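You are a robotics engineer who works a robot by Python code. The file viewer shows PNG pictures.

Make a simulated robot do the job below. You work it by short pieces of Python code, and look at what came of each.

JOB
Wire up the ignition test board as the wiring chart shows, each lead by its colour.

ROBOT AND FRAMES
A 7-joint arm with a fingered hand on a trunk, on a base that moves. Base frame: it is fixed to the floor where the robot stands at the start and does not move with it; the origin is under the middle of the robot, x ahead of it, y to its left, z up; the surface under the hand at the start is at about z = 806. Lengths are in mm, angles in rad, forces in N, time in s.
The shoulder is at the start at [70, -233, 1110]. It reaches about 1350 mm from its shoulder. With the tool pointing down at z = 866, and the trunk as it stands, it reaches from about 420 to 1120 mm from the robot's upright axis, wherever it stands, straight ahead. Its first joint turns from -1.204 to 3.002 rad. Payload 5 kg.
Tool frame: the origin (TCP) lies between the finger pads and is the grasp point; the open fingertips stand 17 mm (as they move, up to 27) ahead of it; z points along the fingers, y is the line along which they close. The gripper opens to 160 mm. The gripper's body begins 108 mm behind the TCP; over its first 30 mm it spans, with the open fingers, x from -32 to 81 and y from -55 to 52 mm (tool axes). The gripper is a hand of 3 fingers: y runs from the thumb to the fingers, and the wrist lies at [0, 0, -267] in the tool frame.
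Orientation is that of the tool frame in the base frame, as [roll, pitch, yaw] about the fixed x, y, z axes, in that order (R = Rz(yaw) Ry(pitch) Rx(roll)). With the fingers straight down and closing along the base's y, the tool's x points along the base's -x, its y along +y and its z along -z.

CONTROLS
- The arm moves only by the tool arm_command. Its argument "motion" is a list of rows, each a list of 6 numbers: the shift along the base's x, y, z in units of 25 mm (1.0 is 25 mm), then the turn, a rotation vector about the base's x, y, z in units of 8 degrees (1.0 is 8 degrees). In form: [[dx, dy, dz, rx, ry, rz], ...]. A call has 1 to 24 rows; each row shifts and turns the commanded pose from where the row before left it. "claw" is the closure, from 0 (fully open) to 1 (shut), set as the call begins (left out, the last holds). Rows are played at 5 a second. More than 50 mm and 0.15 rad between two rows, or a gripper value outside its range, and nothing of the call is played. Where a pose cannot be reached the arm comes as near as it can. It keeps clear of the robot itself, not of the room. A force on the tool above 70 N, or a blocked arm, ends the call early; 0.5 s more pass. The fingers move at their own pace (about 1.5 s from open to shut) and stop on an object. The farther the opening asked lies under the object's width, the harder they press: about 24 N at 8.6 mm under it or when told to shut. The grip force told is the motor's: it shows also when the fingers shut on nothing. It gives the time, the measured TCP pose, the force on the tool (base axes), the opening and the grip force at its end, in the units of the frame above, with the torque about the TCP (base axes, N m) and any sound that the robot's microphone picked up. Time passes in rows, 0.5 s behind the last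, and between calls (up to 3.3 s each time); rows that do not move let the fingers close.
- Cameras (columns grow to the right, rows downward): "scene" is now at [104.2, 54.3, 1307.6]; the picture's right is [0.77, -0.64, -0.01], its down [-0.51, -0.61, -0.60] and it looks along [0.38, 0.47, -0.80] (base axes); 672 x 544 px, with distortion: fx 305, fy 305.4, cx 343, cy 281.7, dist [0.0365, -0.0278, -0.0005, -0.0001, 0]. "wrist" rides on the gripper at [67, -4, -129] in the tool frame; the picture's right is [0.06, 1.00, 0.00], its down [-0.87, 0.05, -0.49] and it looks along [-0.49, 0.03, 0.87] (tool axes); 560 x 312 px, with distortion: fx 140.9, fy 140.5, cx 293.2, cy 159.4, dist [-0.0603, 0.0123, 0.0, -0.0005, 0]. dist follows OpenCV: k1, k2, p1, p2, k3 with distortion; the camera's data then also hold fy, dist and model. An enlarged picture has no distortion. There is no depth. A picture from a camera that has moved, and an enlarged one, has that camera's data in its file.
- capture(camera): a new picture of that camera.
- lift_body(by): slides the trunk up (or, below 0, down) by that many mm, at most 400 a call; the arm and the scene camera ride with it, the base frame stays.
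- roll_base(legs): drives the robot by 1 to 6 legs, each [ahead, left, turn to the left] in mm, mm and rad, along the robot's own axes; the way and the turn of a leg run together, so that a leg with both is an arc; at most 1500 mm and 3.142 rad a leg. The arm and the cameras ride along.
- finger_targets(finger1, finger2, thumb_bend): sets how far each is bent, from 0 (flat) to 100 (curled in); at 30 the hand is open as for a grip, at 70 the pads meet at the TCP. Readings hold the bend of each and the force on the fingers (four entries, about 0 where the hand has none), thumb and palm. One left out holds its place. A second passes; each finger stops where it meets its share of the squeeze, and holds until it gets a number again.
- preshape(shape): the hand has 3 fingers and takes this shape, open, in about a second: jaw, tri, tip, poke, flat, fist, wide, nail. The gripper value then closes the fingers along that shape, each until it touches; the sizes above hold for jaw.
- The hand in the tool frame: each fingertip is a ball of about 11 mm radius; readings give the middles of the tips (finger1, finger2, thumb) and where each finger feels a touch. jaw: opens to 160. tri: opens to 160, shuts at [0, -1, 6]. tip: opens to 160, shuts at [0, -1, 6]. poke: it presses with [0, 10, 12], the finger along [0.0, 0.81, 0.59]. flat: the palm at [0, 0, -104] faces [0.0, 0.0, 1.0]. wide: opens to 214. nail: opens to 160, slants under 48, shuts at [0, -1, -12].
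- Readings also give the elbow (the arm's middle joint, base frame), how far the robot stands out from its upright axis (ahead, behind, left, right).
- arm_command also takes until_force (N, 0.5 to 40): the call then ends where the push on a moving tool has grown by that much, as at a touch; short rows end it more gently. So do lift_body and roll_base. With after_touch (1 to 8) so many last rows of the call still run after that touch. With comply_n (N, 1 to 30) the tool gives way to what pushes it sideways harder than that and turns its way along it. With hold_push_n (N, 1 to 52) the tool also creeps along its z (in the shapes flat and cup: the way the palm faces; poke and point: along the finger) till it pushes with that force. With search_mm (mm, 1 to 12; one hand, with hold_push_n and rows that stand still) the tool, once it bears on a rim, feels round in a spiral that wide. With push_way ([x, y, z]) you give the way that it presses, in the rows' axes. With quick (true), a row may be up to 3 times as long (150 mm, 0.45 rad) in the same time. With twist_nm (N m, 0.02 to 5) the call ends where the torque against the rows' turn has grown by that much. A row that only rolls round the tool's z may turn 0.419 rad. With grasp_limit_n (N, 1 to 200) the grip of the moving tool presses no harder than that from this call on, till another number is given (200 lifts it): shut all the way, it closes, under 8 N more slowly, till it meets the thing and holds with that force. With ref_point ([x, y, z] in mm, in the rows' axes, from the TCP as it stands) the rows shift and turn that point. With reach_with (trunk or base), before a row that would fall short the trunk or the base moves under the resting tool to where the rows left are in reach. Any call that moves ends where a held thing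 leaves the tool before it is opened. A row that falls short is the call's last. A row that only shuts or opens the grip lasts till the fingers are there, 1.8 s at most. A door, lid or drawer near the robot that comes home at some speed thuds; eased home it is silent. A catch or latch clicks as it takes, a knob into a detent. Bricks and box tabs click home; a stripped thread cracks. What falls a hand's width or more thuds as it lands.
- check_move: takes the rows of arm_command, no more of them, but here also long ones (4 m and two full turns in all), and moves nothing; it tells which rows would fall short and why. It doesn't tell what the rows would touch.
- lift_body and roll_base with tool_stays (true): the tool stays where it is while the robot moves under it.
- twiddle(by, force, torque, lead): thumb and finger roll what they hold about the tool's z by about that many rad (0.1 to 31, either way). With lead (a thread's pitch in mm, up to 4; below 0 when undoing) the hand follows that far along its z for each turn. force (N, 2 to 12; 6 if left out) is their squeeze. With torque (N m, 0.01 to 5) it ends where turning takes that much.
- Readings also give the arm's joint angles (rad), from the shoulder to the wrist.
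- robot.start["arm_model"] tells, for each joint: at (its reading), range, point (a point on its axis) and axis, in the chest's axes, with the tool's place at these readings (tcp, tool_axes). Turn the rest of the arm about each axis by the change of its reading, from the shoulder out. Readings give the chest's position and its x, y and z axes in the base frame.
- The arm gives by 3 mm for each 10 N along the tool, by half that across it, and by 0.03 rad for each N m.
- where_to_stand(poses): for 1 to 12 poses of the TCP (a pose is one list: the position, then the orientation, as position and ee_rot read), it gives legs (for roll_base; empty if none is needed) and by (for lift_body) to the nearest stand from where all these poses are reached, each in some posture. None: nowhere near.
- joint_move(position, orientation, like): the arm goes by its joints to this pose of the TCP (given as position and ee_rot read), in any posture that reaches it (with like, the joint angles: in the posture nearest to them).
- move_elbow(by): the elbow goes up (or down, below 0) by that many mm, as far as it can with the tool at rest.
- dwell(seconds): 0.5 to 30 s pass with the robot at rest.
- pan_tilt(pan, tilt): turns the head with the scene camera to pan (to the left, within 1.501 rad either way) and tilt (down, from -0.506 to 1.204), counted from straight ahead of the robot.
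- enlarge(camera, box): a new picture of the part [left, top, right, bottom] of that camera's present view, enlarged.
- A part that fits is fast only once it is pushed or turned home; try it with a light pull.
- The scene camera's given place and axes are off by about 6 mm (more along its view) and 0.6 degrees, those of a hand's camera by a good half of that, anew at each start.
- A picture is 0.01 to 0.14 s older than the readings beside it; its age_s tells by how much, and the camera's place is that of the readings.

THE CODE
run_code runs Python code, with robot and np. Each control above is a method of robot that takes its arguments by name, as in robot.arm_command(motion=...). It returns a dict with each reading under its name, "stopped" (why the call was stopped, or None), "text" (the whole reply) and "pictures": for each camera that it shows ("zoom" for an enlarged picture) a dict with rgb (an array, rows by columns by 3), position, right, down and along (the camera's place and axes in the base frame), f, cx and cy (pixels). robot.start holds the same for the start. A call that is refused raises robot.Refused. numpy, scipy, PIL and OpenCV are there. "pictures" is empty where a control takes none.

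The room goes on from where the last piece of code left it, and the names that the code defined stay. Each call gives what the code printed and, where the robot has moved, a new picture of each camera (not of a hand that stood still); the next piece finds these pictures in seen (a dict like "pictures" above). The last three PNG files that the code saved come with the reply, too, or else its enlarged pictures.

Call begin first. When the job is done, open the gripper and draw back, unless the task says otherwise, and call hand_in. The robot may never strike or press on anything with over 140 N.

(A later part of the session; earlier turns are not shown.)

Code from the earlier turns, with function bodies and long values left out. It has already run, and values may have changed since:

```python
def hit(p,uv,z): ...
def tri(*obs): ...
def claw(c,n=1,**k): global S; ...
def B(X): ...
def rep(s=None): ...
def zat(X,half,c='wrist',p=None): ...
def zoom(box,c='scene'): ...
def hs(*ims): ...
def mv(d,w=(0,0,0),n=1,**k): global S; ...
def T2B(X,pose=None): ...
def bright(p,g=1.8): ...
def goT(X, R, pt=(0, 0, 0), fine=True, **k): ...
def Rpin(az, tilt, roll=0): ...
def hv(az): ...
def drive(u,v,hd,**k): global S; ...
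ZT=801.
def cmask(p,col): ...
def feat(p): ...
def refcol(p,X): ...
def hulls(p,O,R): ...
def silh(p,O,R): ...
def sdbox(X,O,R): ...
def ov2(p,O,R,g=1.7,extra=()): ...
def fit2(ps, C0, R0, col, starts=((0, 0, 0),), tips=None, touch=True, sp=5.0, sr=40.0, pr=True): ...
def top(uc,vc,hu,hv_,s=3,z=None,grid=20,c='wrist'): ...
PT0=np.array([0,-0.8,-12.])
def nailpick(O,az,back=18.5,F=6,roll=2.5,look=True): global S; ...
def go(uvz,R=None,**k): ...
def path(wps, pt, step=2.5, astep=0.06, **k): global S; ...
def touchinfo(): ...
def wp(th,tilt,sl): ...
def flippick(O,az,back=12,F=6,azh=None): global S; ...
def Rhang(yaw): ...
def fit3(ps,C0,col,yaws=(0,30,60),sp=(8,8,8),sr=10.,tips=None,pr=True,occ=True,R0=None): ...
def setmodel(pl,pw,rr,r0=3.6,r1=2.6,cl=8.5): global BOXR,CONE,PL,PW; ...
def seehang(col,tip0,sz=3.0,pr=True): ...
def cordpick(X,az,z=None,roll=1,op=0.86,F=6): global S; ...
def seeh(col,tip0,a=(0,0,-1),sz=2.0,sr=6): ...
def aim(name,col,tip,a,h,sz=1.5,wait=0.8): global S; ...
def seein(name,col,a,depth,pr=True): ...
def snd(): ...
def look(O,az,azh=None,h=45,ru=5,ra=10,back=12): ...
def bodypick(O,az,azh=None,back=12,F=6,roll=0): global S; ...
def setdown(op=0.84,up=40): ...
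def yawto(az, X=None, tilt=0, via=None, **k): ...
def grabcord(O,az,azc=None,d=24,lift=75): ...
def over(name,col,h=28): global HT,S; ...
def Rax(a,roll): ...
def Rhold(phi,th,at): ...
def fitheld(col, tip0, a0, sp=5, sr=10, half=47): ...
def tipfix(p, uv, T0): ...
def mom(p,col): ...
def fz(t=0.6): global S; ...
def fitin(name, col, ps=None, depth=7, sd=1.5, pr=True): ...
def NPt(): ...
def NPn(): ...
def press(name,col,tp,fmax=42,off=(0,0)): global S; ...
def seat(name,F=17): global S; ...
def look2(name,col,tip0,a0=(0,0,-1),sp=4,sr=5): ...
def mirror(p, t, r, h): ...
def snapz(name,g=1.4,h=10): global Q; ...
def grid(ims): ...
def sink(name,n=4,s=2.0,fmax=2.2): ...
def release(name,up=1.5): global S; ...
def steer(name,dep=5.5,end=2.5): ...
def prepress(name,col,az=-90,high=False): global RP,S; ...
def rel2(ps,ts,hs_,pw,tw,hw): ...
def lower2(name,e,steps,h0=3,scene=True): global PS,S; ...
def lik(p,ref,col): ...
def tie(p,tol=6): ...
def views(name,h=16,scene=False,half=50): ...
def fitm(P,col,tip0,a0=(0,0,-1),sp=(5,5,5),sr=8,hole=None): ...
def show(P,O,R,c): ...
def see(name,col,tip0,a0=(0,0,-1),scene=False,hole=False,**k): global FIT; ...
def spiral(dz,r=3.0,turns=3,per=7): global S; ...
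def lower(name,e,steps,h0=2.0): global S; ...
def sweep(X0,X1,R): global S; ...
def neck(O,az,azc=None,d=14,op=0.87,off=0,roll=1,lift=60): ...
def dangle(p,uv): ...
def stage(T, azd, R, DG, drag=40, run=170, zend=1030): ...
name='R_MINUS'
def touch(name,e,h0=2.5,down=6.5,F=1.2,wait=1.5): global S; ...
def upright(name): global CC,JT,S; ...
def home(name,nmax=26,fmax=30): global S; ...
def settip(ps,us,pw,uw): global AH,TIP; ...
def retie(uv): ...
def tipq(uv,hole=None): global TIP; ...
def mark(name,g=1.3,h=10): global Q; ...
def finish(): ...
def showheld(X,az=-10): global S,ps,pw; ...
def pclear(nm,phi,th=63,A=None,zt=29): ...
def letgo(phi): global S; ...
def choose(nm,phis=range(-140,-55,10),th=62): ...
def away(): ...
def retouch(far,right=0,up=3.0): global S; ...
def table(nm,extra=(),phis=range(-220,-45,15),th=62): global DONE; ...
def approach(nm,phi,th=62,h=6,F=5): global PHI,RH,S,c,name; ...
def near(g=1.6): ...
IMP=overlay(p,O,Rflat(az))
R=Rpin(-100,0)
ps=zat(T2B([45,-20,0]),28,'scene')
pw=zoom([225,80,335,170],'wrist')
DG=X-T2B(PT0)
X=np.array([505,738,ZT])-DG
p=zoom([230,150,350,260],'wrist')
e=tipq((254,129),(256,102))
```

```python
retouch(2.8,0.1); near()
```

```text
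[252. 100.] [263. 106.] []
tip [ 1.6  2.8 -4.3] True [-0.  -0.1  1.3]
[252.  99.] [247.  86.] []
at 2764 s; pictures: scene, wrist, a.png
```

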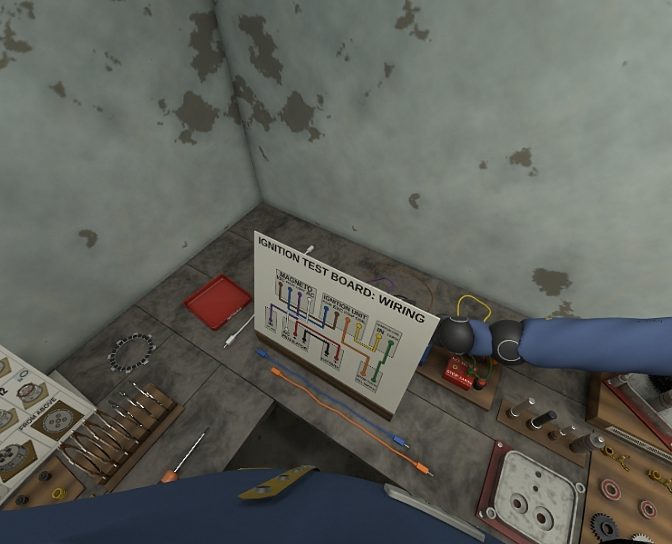

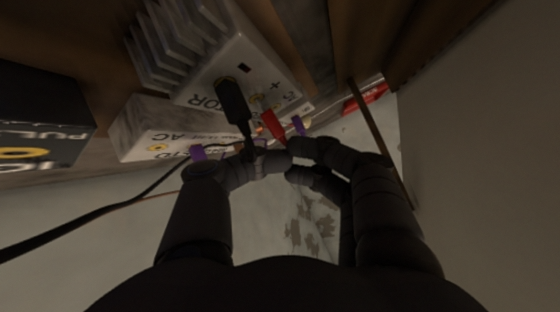

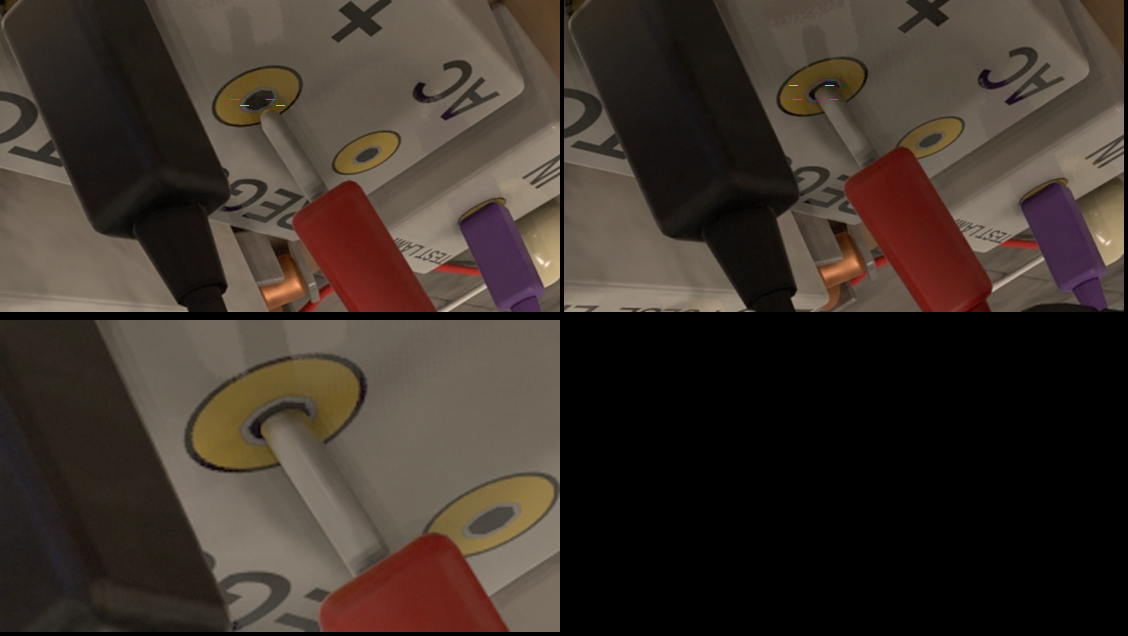

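```python
I=finish()
```

```text
JT [14.  -7.3 -5.9] r0 [ 2.3 19.8 40.4] [ 0.5 16.2 41.6]F1.9 [ 2.  10.  42.7]F2.9 [-0.8  4.3 43.9]F1.3 [ 2.3  0.8 44.6]F1.8
R_PLUS SNAP 42/3 39/3 39/4 39/6 36/7 36/8 34/10 33/11 32/8 seat 9 [ 2.1  1.6 31.1] [0.2 0.8 8.8]
up [-0.2  0.2 -0.1] None
t 2790.2 uvz [444.6 407.9 980. ] F [-0.2  0.2 -0.1] w 86.9 g 0.0 stop None q [1.817, 0.326, -2.025, 2.124, -1.136, 0.01, 1.213] elb [ 595.6   55.4 1522.7] {'wall': (78, 'upper'), 'chart': (36, 'hand')}
at 2790 s; pictures: scene, wrist, a.png
```

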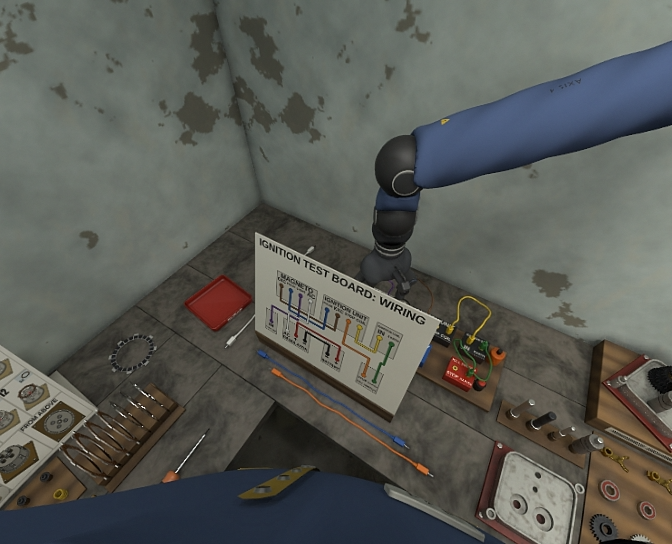

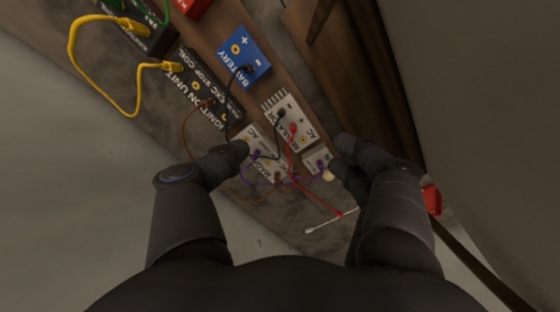

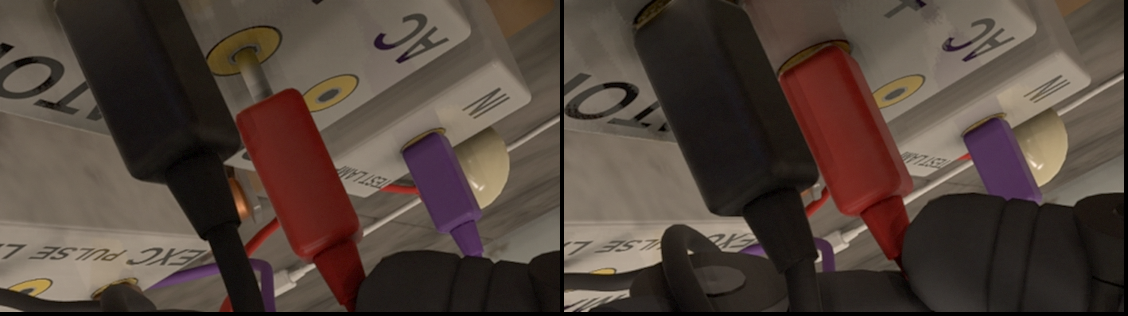

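```python
mv([40,0,40],n=4); claw(0.87,3)
yawto(-40,[520,560,1030]); yawto(85,[510,660,940]); rep()
I,p=top(510,680,90,110,s=4); I.save('a.png')
```

```text
t 2802.6 uvz [510.3 660.8 928.3] F [ 0.   0.  -0.2] w 21.3 g 0.1 stop None q [1.881, -0.168, -2.292, 1.522, -0.81, 0.337, -2.564] elb [ 504.3  311.5 1551.1] {'chart': (103, 'hand')}
at 2803 s; pictures: scene, wrist, a.png
```

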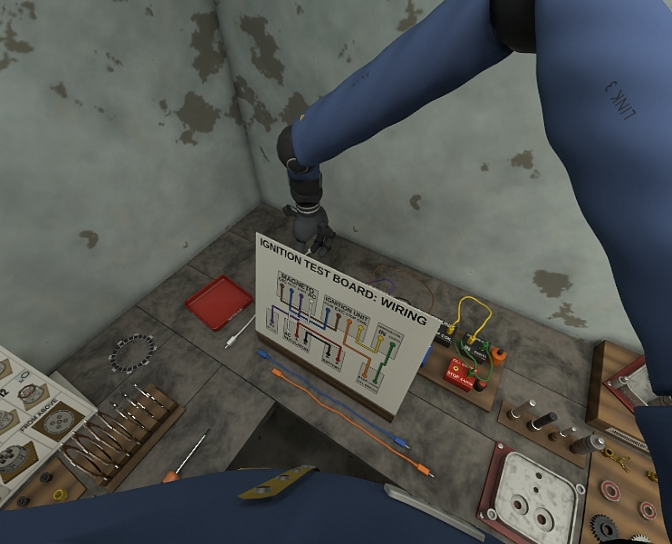

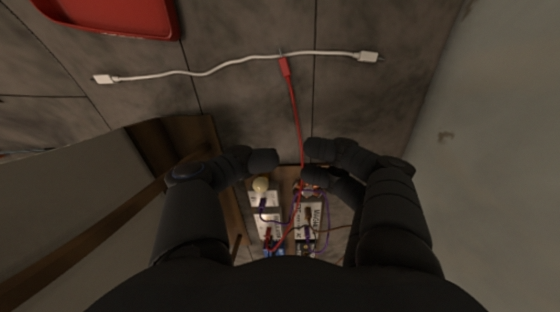

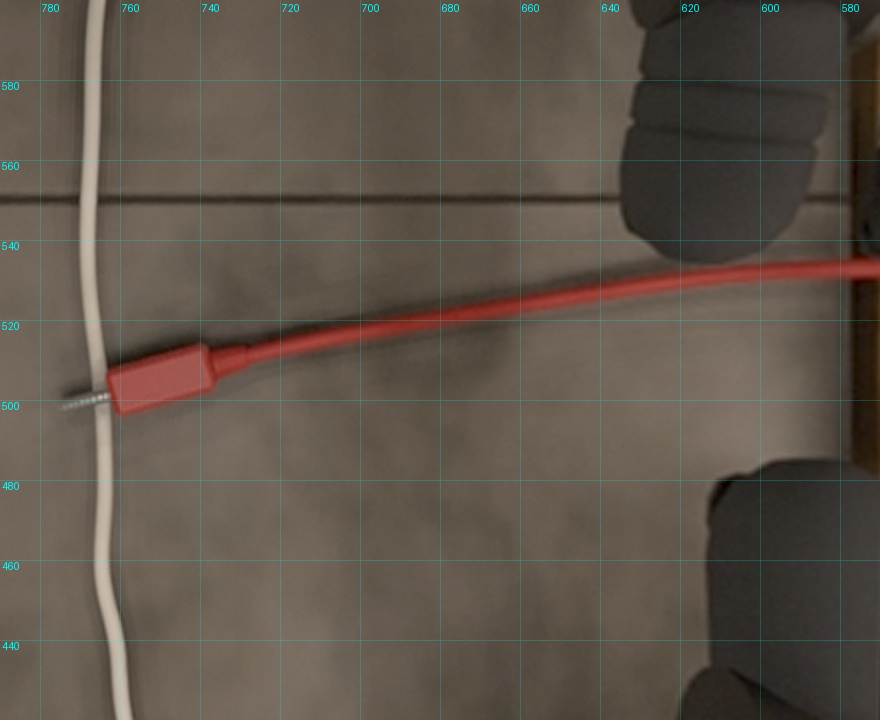

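```python
print(robot.start['arm_model']['joints'][6]['range'] if 'joints' in robot.start['arm_model'] else robot.start['arm_model'])
O,az=look(np.array([501.5,763,807.]),105,95,back=40); rep()
I,p=top(512,725,40,60,s=6); hs(IMP,I).save('a.png')
```

```text
{'at': [2.27992, 0.85277, -1.98531, 2.11778, -1.46119, 0.45256, 1.19363], 'range': [[-1.15192, 2.96706], [-0.40143, 2.56563], [-2.56563, 2.56563], [0.03491, 2.51327], [-1.46608, 1.46608], [-2.00713, 2.00713], [-3.00197, 3.00197]], 'point': [[65.9, -140.4, 1.4], [65.9, -228.3, 1.8], [149.8, -354.9, 74.8], [375.0, -627.5, 250.6], [581.0, -255.7, 223.7], [619.8, -271.6, 139.3], [620.1, -272.0, 84.3]], 'axis': [[0.0, -1.0, 0.0044], [0.6539, -0.0033, -0.7566], [0.4977, -0.7512, 0.4335], [-0.369, 0.2689, 0.8897], [0.8334, -0.328, 0.4448], [0.3686, 0.9296, -0.0051], [0.006, -0.0079, -1.0]], 'slides': [False, False, False, False, False, False, False], 'tcp': [621.4, -273.7, -127.4], 'tool_axes': [[-1.0, 0.0003, -0.006], [0.0003, 1.0, -0.0079], [0.006, -0.0079, -1.0]]}
plug [502.1 759.4 807. ] 104.6 75
t 2805.7 uvz [512.4 724.1 846.4] F [ 0.2 -0.1 -0.9] w 21.3 g 0.0 stop None q [1.693, -0.267, -2.285, 1.271, -0.874, 0.307, -2.841] elb [ 490.5  361.5 1453.2] {'chart': (81, 'fore'), 'top': (72, 'hand')}
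at 2806 s; pictures: scene, wrist, a.png
```

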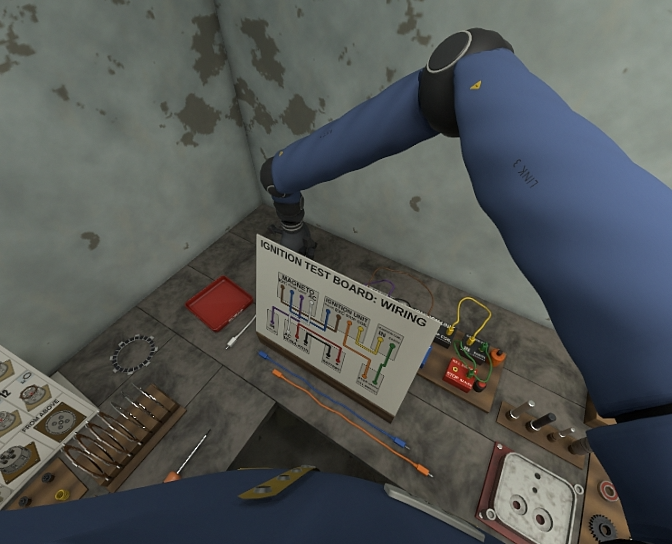

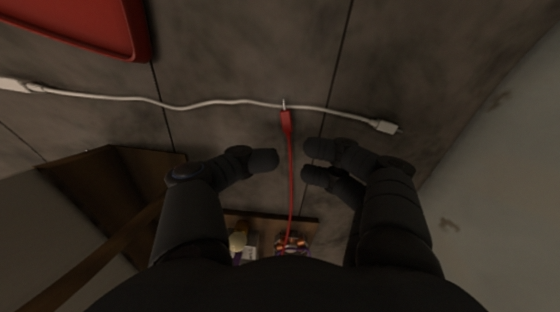

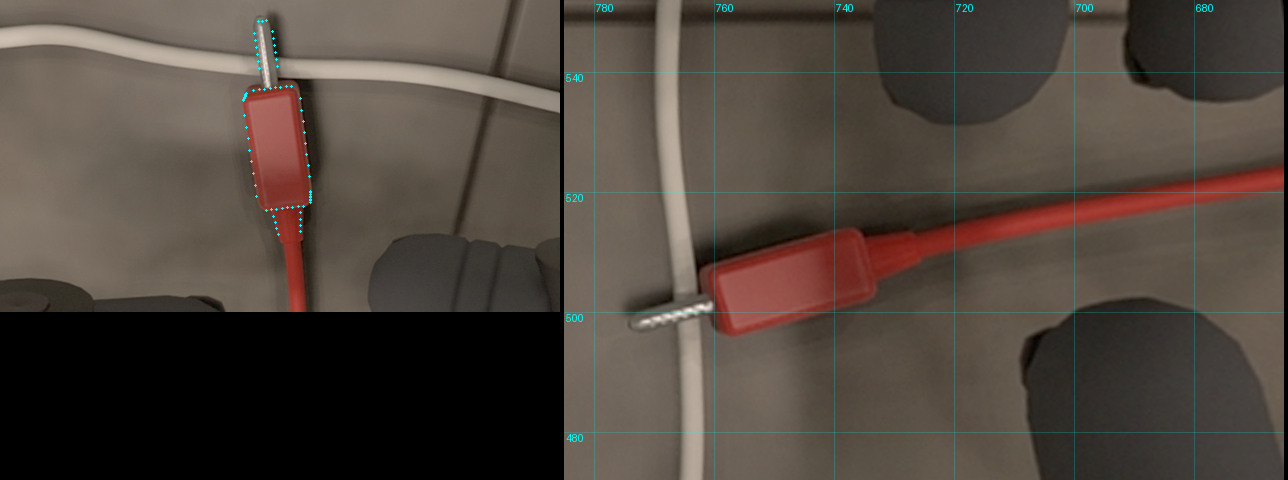

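```python
cordpick([514,711.5],97,ZT,roll=1,op=0.87,F=12); mv([0,-5,60],n=8); bright(zoom([235,100,345,190],'wrist'),1.7).save('b.png'); rep()
```

```text
down -1.0
shut 0.0 [[14.6, 6.6, -11.4], [-15.2, 6.2, -10.9], [0.2, -11.1, -13.5]] [[15.1, -2.7, -7.8], None, [0.0, -11.1, -0.9]] [1.0, 0.2, 0.0, 0.0, 2.2, 0.0]
t 2815.1 uvz [515.3 706.5 858.6] F [-0.5 -0.4 -0.1] w 0.0 g 9.6 stop None q [1.726, -0.241, -2.286, 1.333, -0.864, 0.284, -2.85] elb [ 495.3  350.6 1467.6] {'chart': (84, 'fore'), 'top': (84, 'hand')}
at 2815 s; pictures: scene, wrist, b.png
```

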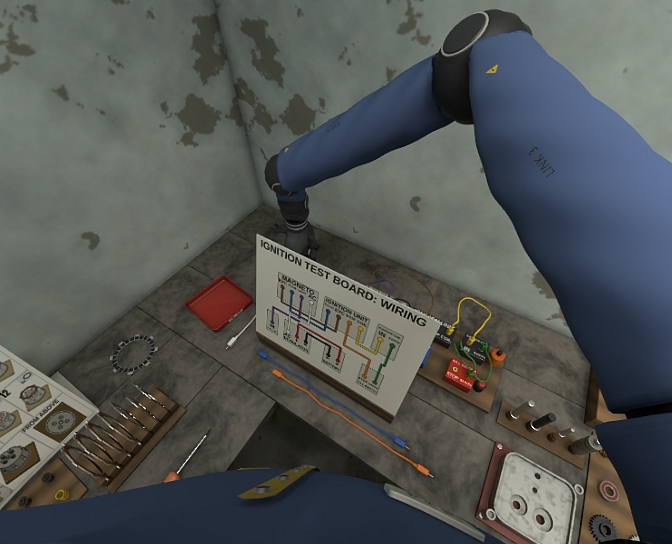

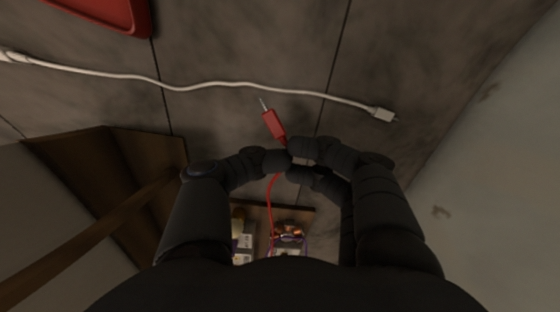

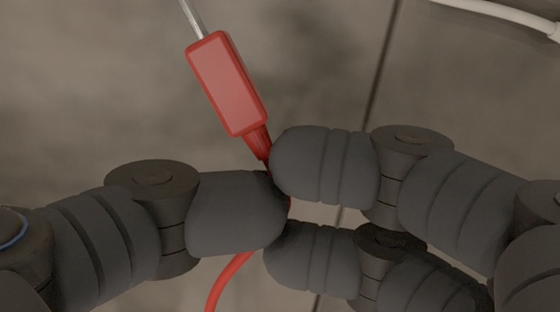

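```python
goT([515,640,1000],Rpin(85,0),PT0,step=14,fine=False)
goT([540,540,1110],Rpin(50,0),PT0,step=14,astep=0.1,fine=False)
goT([570,420,1150],Rpin(-10,0),PT0,step=14,astep=0.1,fine=False); rep()
goT([540,310,1120],Rpin(-75,0),PT0,step=14,astep=0.1,fine=False)
showheld([500,220,1060],az=-135)
```

```text
t 2824.3 uvz [ 571.8  420.3 1139.2] F [ 0.3 -0.2  0.2] w 0.0 g 11.8 stop None q [2.028, 0.391, -1.977, 1.92, -1.225, 0.318, -1.119] elb [ 566.3   12.1 1627.1] {'wall': (90, 'hand')}
t 2832.9 uvz [ 496.6  220.9 1048.1] F [ 1.2  0.5 -0.3] w 0.0 g 11.9 stop None q [1.946, 0.733, -2.037, 2.311, -1.241, 0.061, 1.093] elb [ 557.2 -171.3 1550.6] {'wall': (117, 'upper'), 'chart': (83, 'hand')}
at 2833 s; pictures: scene, wrist, a.png
```

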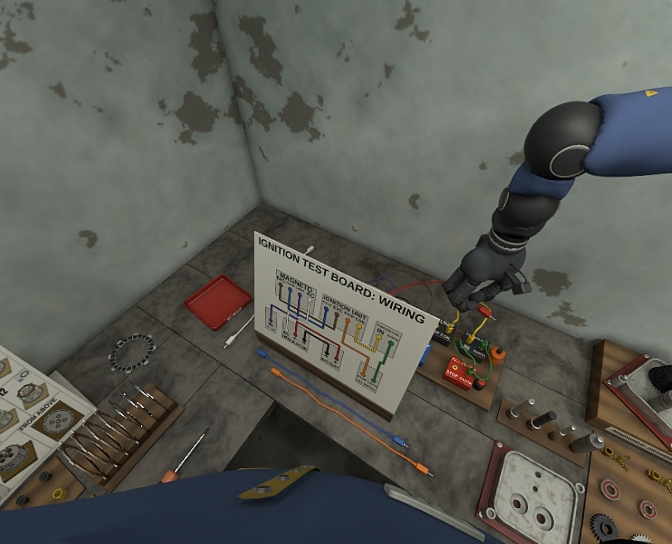

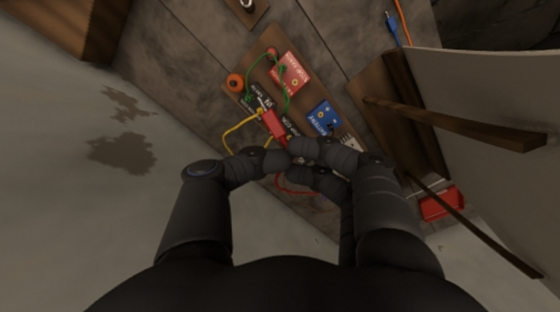

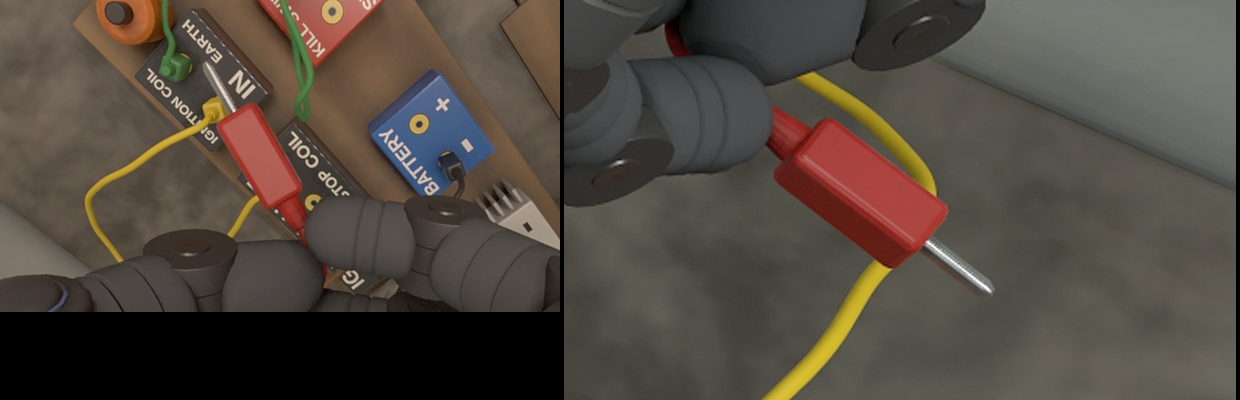

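```python
settip(ps,(429,292),pw,(206,64))
choose('B_PLUS',range(-130,-90,5),62)
drive(-200,211,20,tool_stays=True)
approach('B_PLUS',-112,th=62)
```

```text
held tip [ 54.2 -31.7  -3.2] [0.1 0.1] 50.605858516013654
-130 [(14, 'B_MINUS', 7), (26, 'K_EARTH', 12)] (56, 'chart', 4)
-125 [(16, 'B_MINUS', 6), (23, 'K_EARTH', 12)] (65, 'chart', 4)
-120 [(17, 'B_MINUS', 6), (22, 'K_EARTH', 12)] (61, 'shafts', 0)
-115 [(17, 'B_MINUS', 6), (23, 'K_EARTH', 12)] (50, 'shafts', 0)
-110 [(18, 'B_MINUS', 6), (26, 'K_EARTH', 12)] (41, 'shafts', 0)
-105 [(19, 'B_MINUS', 6), (25, 'K_EARTH', 10)] (36, 'shafts', 0)
-100 [(20, 'B_MINUS', 6), (24, 'K_EARTH', 10)] (35, 'shafts', 0)
-95 [(18, 'K_EARTH', 0), (21, 'B_MINUS', 6)] (34, 'shafts', 0)
(array([-204. ,  213.7]), np.float64(19.842895727107525)) None
(45, 'shafts', 0) cam [371.6 155.8 894.2]
stop None
t 2845.0 uvz [462.  296.  908.6] F [-0.1 -0.5 -0.4] w 0.0 g 12.0 stop None q [1.203, 1.138, -2.026, 2.175, 0.223, -0.295, 0.059] elb [ 337.9 -367.2 1296.5] {'chart': (73, 'hand'), 'top': (84, 'hand'), 'shafts': (73, 'hand')}
[252.  98.] [277. 141.] []
at 2845 s; pictures: scene, wrist, a.png
```

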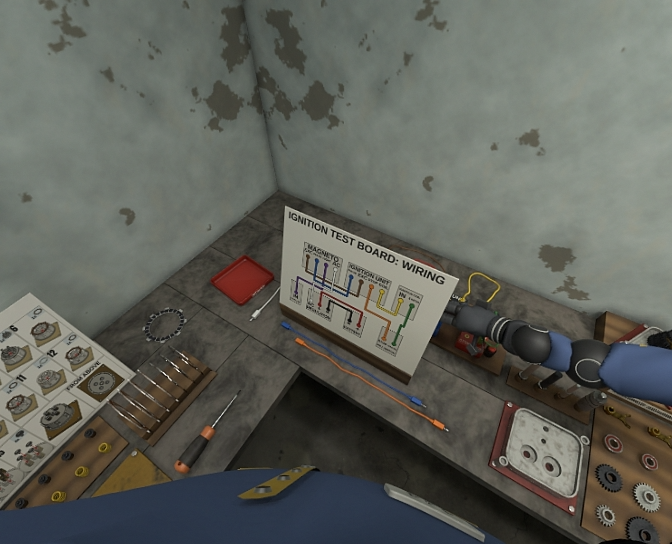

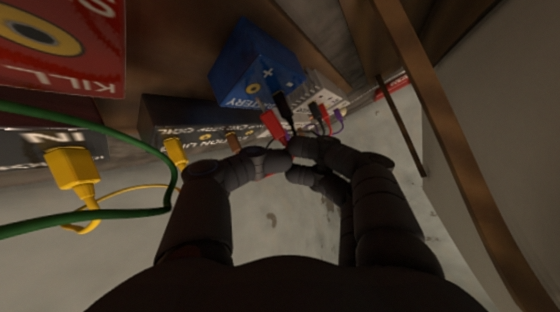

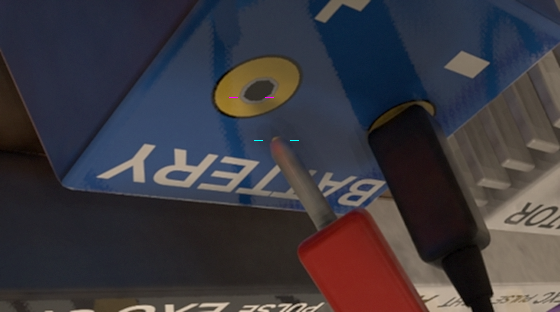

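```python
e=tipq((274,137),(259,90)); e=e-away()*1.5; touch(name,e); near()
```

```text
off [-1.7 -0.6  0. ]
TIP [ 54.6 -32.1  -3.3] e [2.1 1.3 6. ]
[264.  93.] [267. 119.] []
tip z [-0.3 -0.2 -4.5] False [ 0.  -0.2  0.5]
[262.  91.] [245.  69.] []
at 2853 s; pictures: scene, wrist, a.png
```

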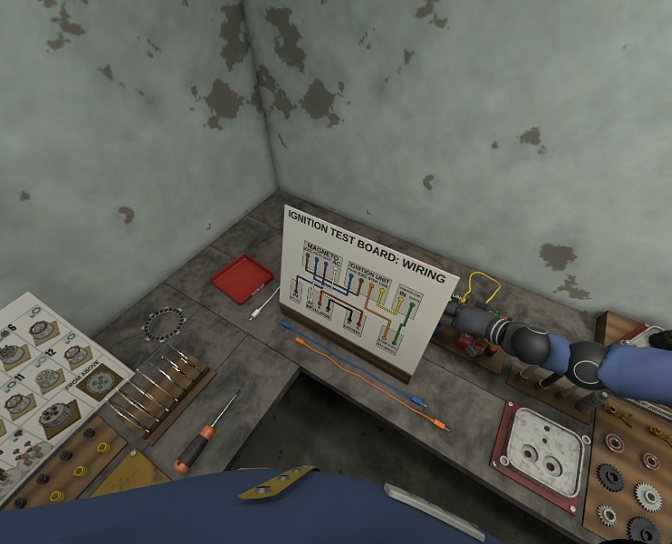

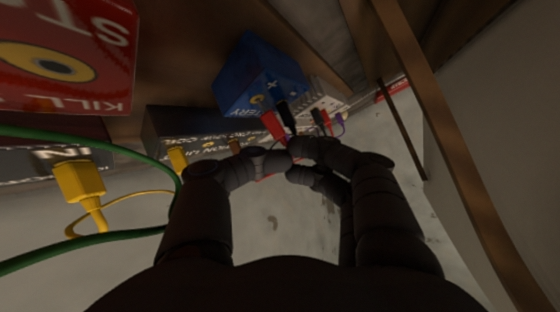

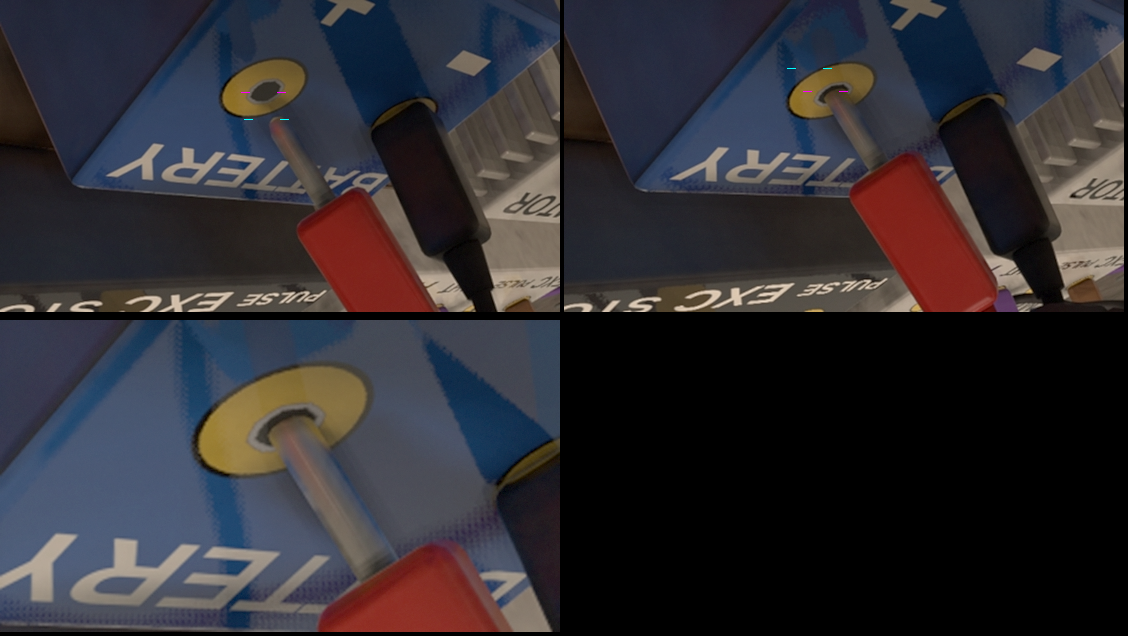

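```python
I=finish()
```

```text
JT [13.  -6.6 -6. ] r0 [ 8.7 19.3 39.8] [ 6.5 16.6 43.5]F-0.9 [ 6.2 11.6 42. ]F5.0 [ 3.9  7.5 41.6]F4.2 [-0.3  3.4 43.1]F0.5 [ 0.8  0.4 44.4]F-0.9
B_PLUS SNAP 44/3 42/3 39/1 39/5 37/6 38/9 36/10 35/11 35/14 34/15 29/11 seat 16 [ 1.2  1.2 29.1] [ 1.5  0.8 15.6]
up [ 0.4 -1.3  0.1] None
t 2884.7 uvz [438.3 260.5 982.1] F [ 0.4 -1.3  0.1] w 88.1 g 0.0 stop None q [1.765, 0.675, -2.018, 2.128, -1.216, -0.044, 1.121] elb [ 478.3 -133.6 1494.4] {'chart': (30, 'hand')}
at 2885 s; pictures: scene, wrist, a.png
```

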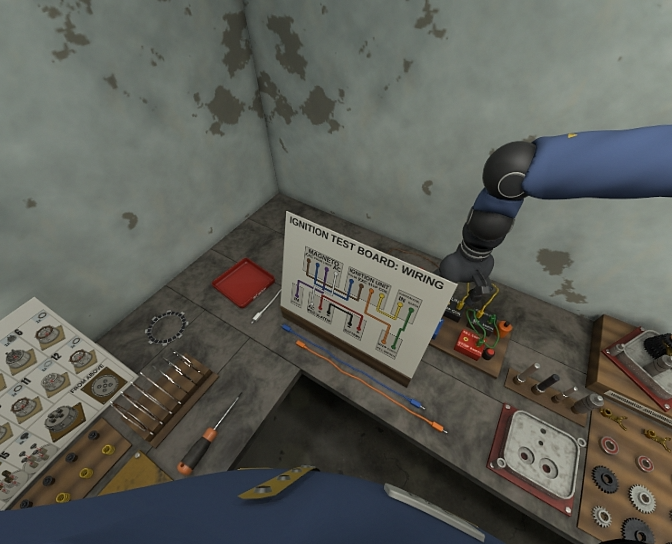

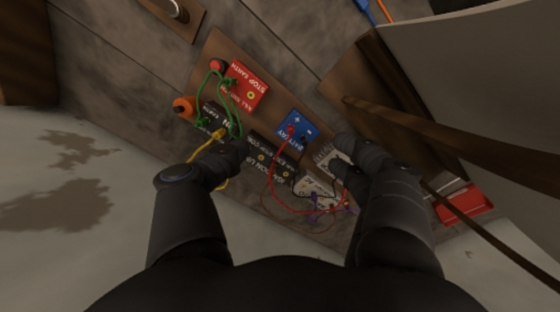

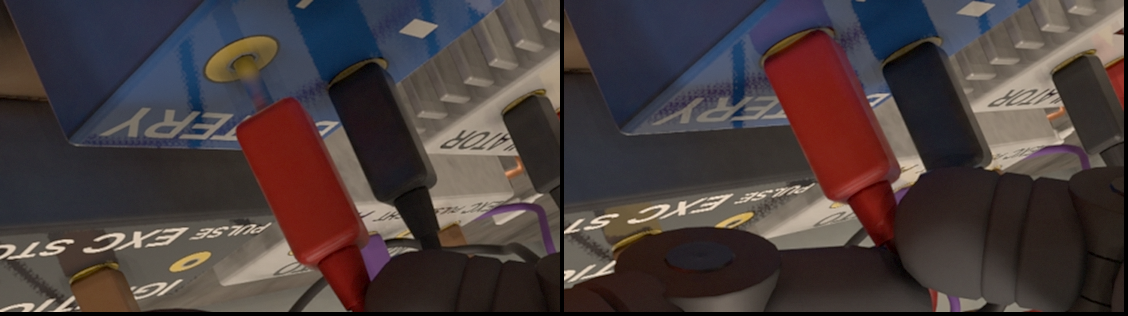

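```python
mv([40,0,50],n=4); claw(0.3,3)
drive(-95,211,20,tool_stays=True)
yawto(-90,[520,440,1060]); rep()
I,p=top(520,380,130,200,s=2.8,z=860); I.save('a.png')
```

```text
(array([-93.6, 208.4]), np.float64(19.67100838856828)) None
t 2893.3 uvz [ 518.9  439.4 1045.2] F [ 0.3 -0.5  0.1] w 111.7 g 0.0 stop None q [1.874, 0.347, -1.955, 1.983, -1.204, 0.148, 0.382] elb [ 593.9   45.8 1557.1] {'wall': (81, 'upper'), 'chart': (99, 'hand')}
at 2893 s; pictures: scene, wrist, a.png
```

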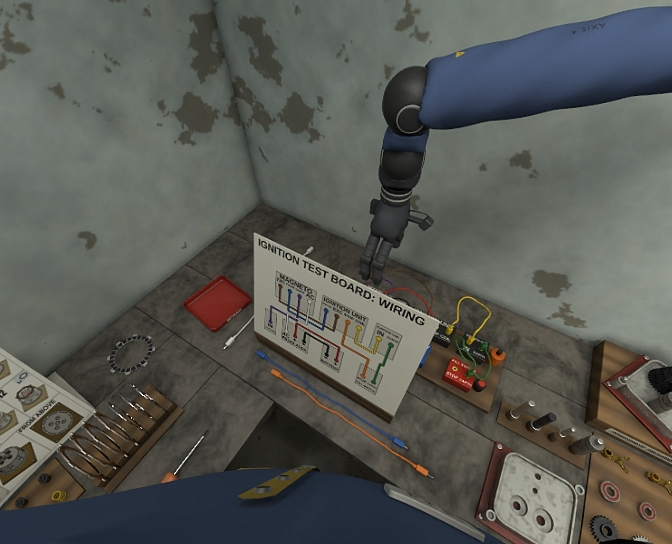

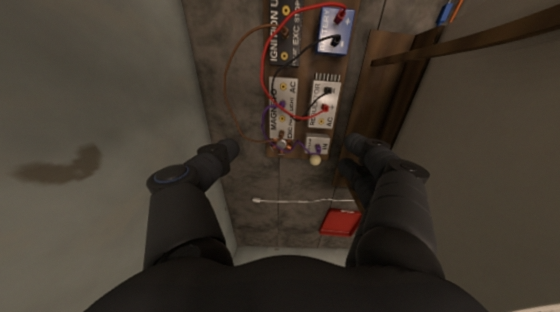

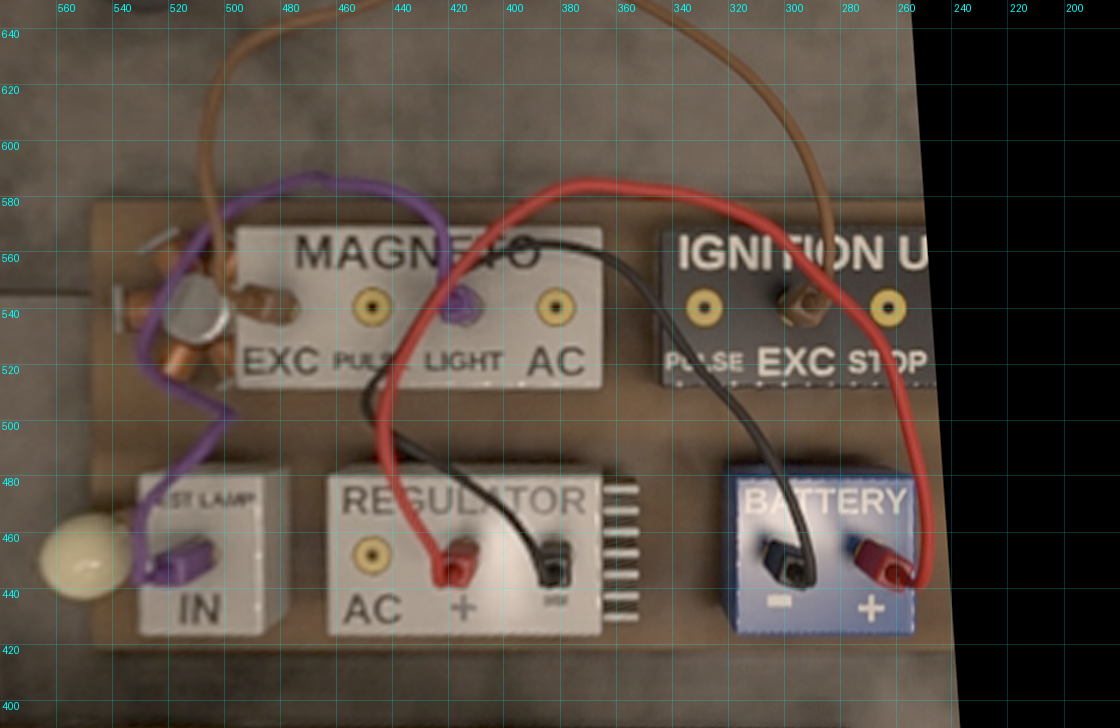

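```python
claw(0.87,3); col='white'
yawto(-5,[590,750,950]); rep()
I,p=top(600,760,90,70,s=4); I.save('a.png')
```

```text
t 2901.5 uvz [589.7 746.8 938.3] F [ 0.2 -0.1  0.4] w 21.6 g 0.1 stop None q [1.728, -0.241, -2.152, 1.091, -1.068, 0.41, -1.306] elb [ 496.7  353.4 1467.6] {'wall': (68, 'hand')}
at 2901 s; pictures: scene, wrist, a.png
```

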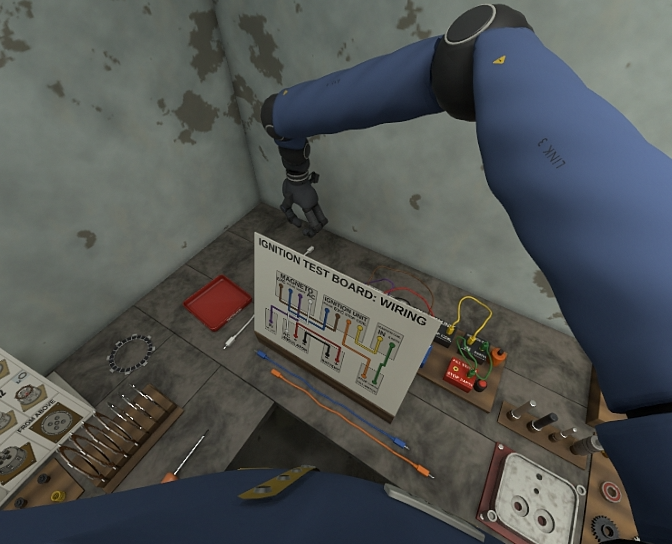

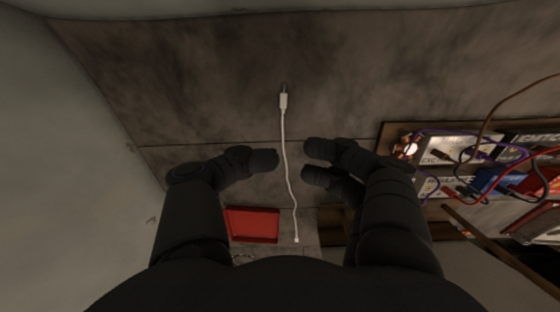

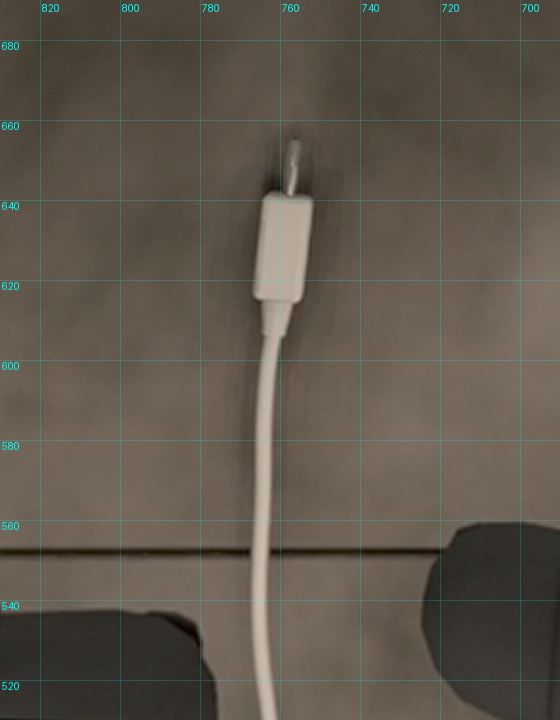

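```python
O,az=look(np.array([641,758,807.]),-6,-5,back=40)
I0,p=top(605,762,60,40,s=4)
I=neck(O,az,-6,op=0.87,d=14.5); hs(IMP,I0,I).save('b.png'); rep()
```

```text
plug [641.  757.3 807. ] -6.4 89
down -1.0
shut 0.0 [[14.8, 7.0, -11.8], [-15.7, 6.6, -12.6], [-0.3, -11.4, -13.2]] [[13.1, -1.1, -8.3], [-14.5, 4.7, -1.5], [0.4, -11.1, -2.3]] [1.7, 1.0, 0.0, 0.0, 2.3, 0.0]
t 2914.2 uvz [591.6 762.5 857.6] F [-0.5 -0.4 -0.6] w 0.0 g 4.9 stop None q [1.525, -0.293, -2.077, 0.864, -1.171, 0.279, -1.47] elb [ 477.5  374.8 1374.5] {'wall': (67, 'hand'), 'top': (84, 'hand')}
at 2914 s; pictures: scene, wrist, b.png
```

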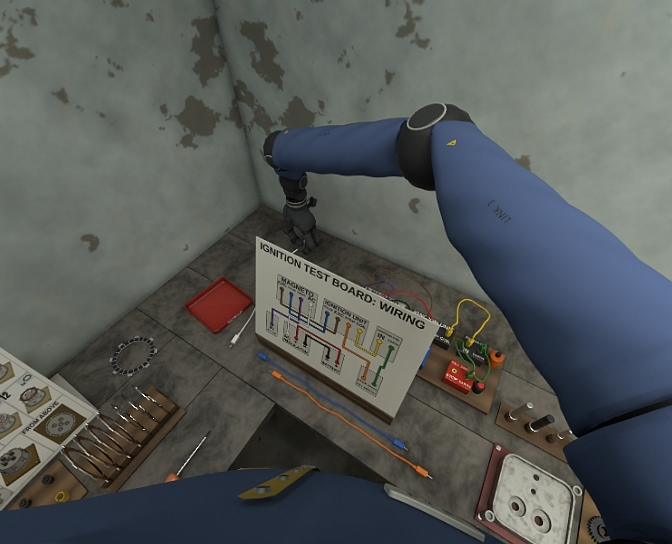

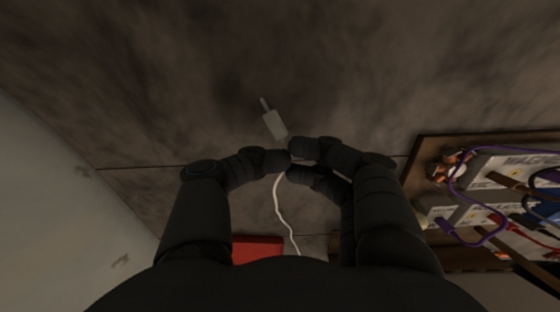

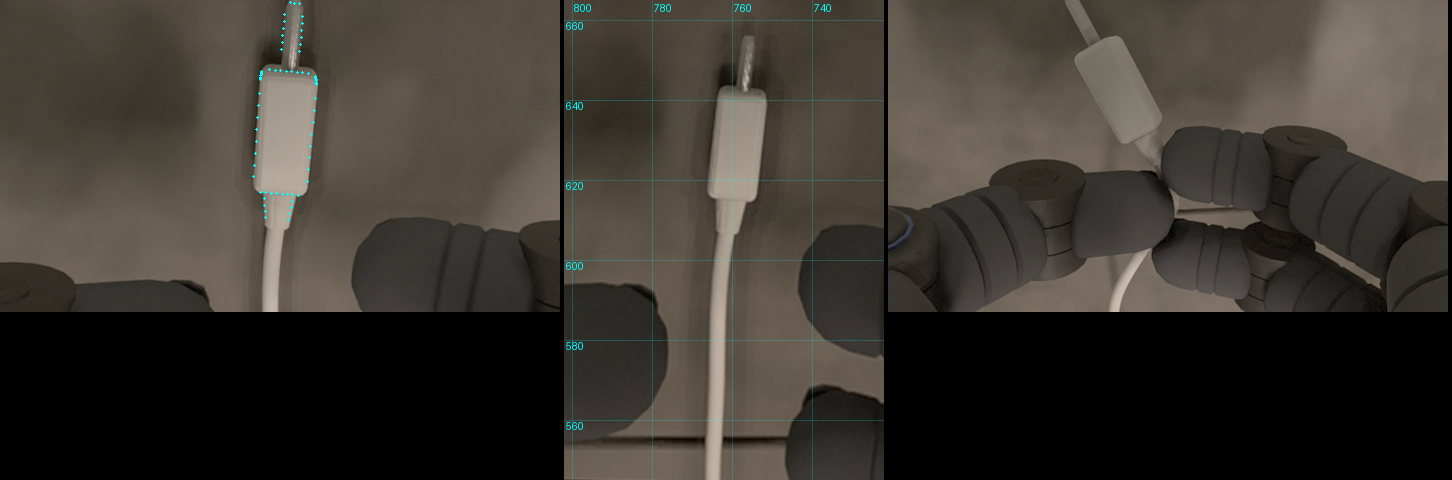

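```python
goT([550,762,1000],Rpin(-6,0),PT0,step=14,fine=False); goT([520,762,1150],Rpin(-6,0),PT0,step=14,fine=False); goT([520,762,1285],Rpin(-6,0),PT0,step=12,fine=False)
R=Rpin(-110,0); goT([540,740,1285],R,PT0,step=12,astep=0.08,fine=False); S=robot.dwell(seconds=4); rep()
p=zat([560,760,930],50,'scene'); bright(p,1.3).save('b.png')
ps=zat(T2B([45,-20,0]),28,'scene'); pw=zoom([225,80,335,170],'wrist')
hs(bright(pw,1.5),bright(ps,1.3).crop((0,0,672,400))).save('a.png')
```

```text
t 2932.3 uvz [ 539.8  741.6 1273.1] F [-0.8  0.  -0.8] w 0.0 g 5.5 stop None q [2.161, -0.201, -2.014, 1.241, -1.223, 0.717, 0.564] elb [ 435.7  311.6 1697.7] {}
at 2933 s; pictures: scene, wrist, b.png, a.png
```

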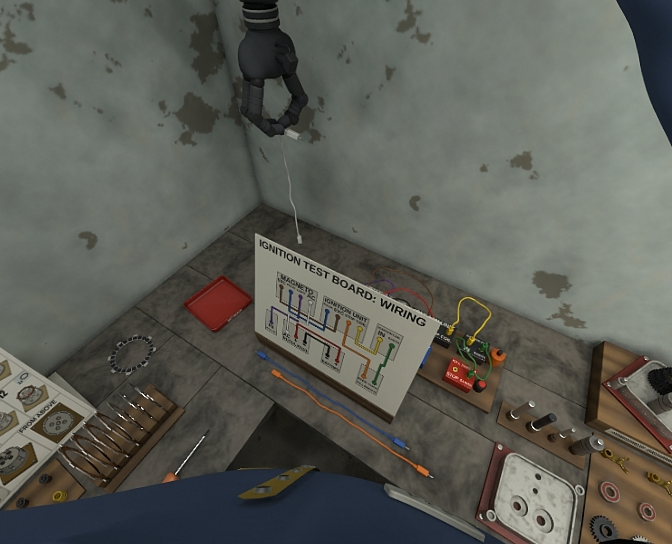

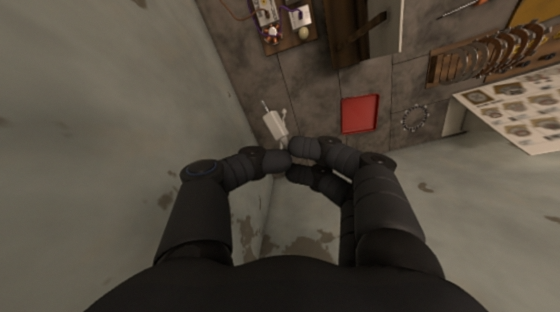

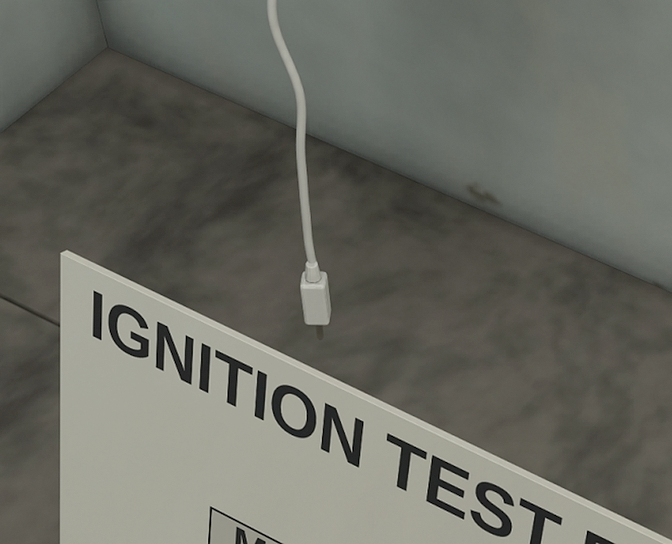

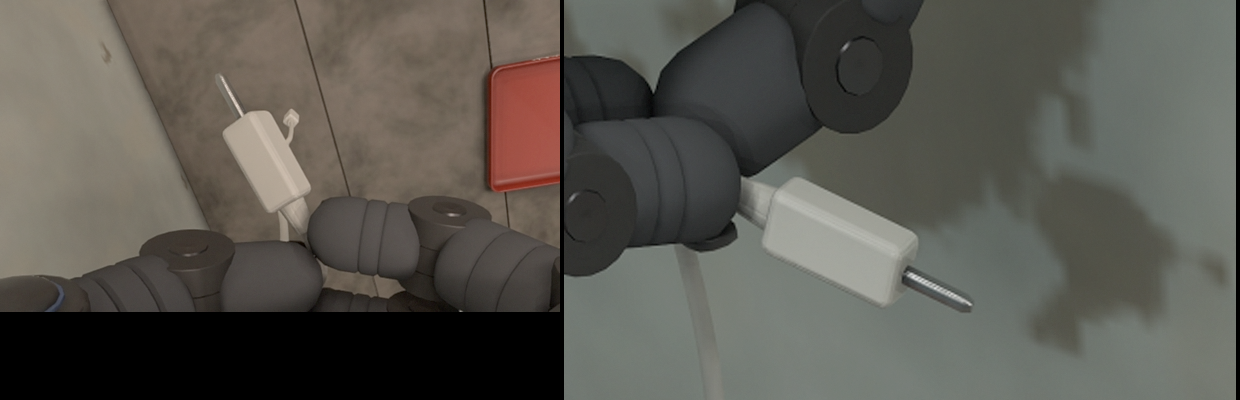

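```python
settip(ps,(408,308),pw,(217,74))
X,res=tri((p,(312,264)),(pw,(292,123))); DG=B(X)-T2B(PT0)+[0,0,-46]; print(DG,res)
T=[590,745]; stage(T,-110,R,DG,zend=1040)
X=np.array([*T,ZT])-DG
goT(np.r_[(X+hv(-110)*300)[:2],1030],R,PT0,step=10,fine=False); rep()
p=zoom([230,150,350,260],'wrist'); bright(p,1.5).save('a.png'); choose('R_AC',range(-110,-80,5),62)
```

```text
held tip [ 51.  -30.5   7.7] [0.8 0.8] 49.12567664900673
[  32.2   29.4 -409.4] [9.7 9.7]
t 2952.8 uvz [ 454.   436.1 1017.7] F [ 0.3 -0.3 -0.4] w 0.0 g 5.4 stop None q [1.951, 0.257, -2.098, 2.1, -1.028, 0.115, 0.909] elb [ 576.5   85.9 1594.9] {'wall': (99, 'upper'), 'chart': (37, 'hand')}
-110 [(6, 'R_PLUS', 2), (9, 'R_MINUS', 3)] (10, 'chart', 0)
-105 [(9, 'R_PLUS', 2), (15, 'R_MINUS', 3)] (28, 'chart', 0)
-100 [(12, 'R_PLUS', 4), (20, 'R_MINUS', 12)] (47, 'chart', 0)
-95 [(13, 'R_PLUS', 4), (24, 'B_MINUS', 0)] (65, 'top', 9)
-90 [(14, 'B_MINUS', 0), (15, 'R_PLUS', 4)] (65, 'top', 9)
-85 [(5, 'B_MINUS', 0), (15, 'R_PLUS', 6)] (65, 'top', 9)
at 2953 s; pictures: scene, wrist, a.png
```

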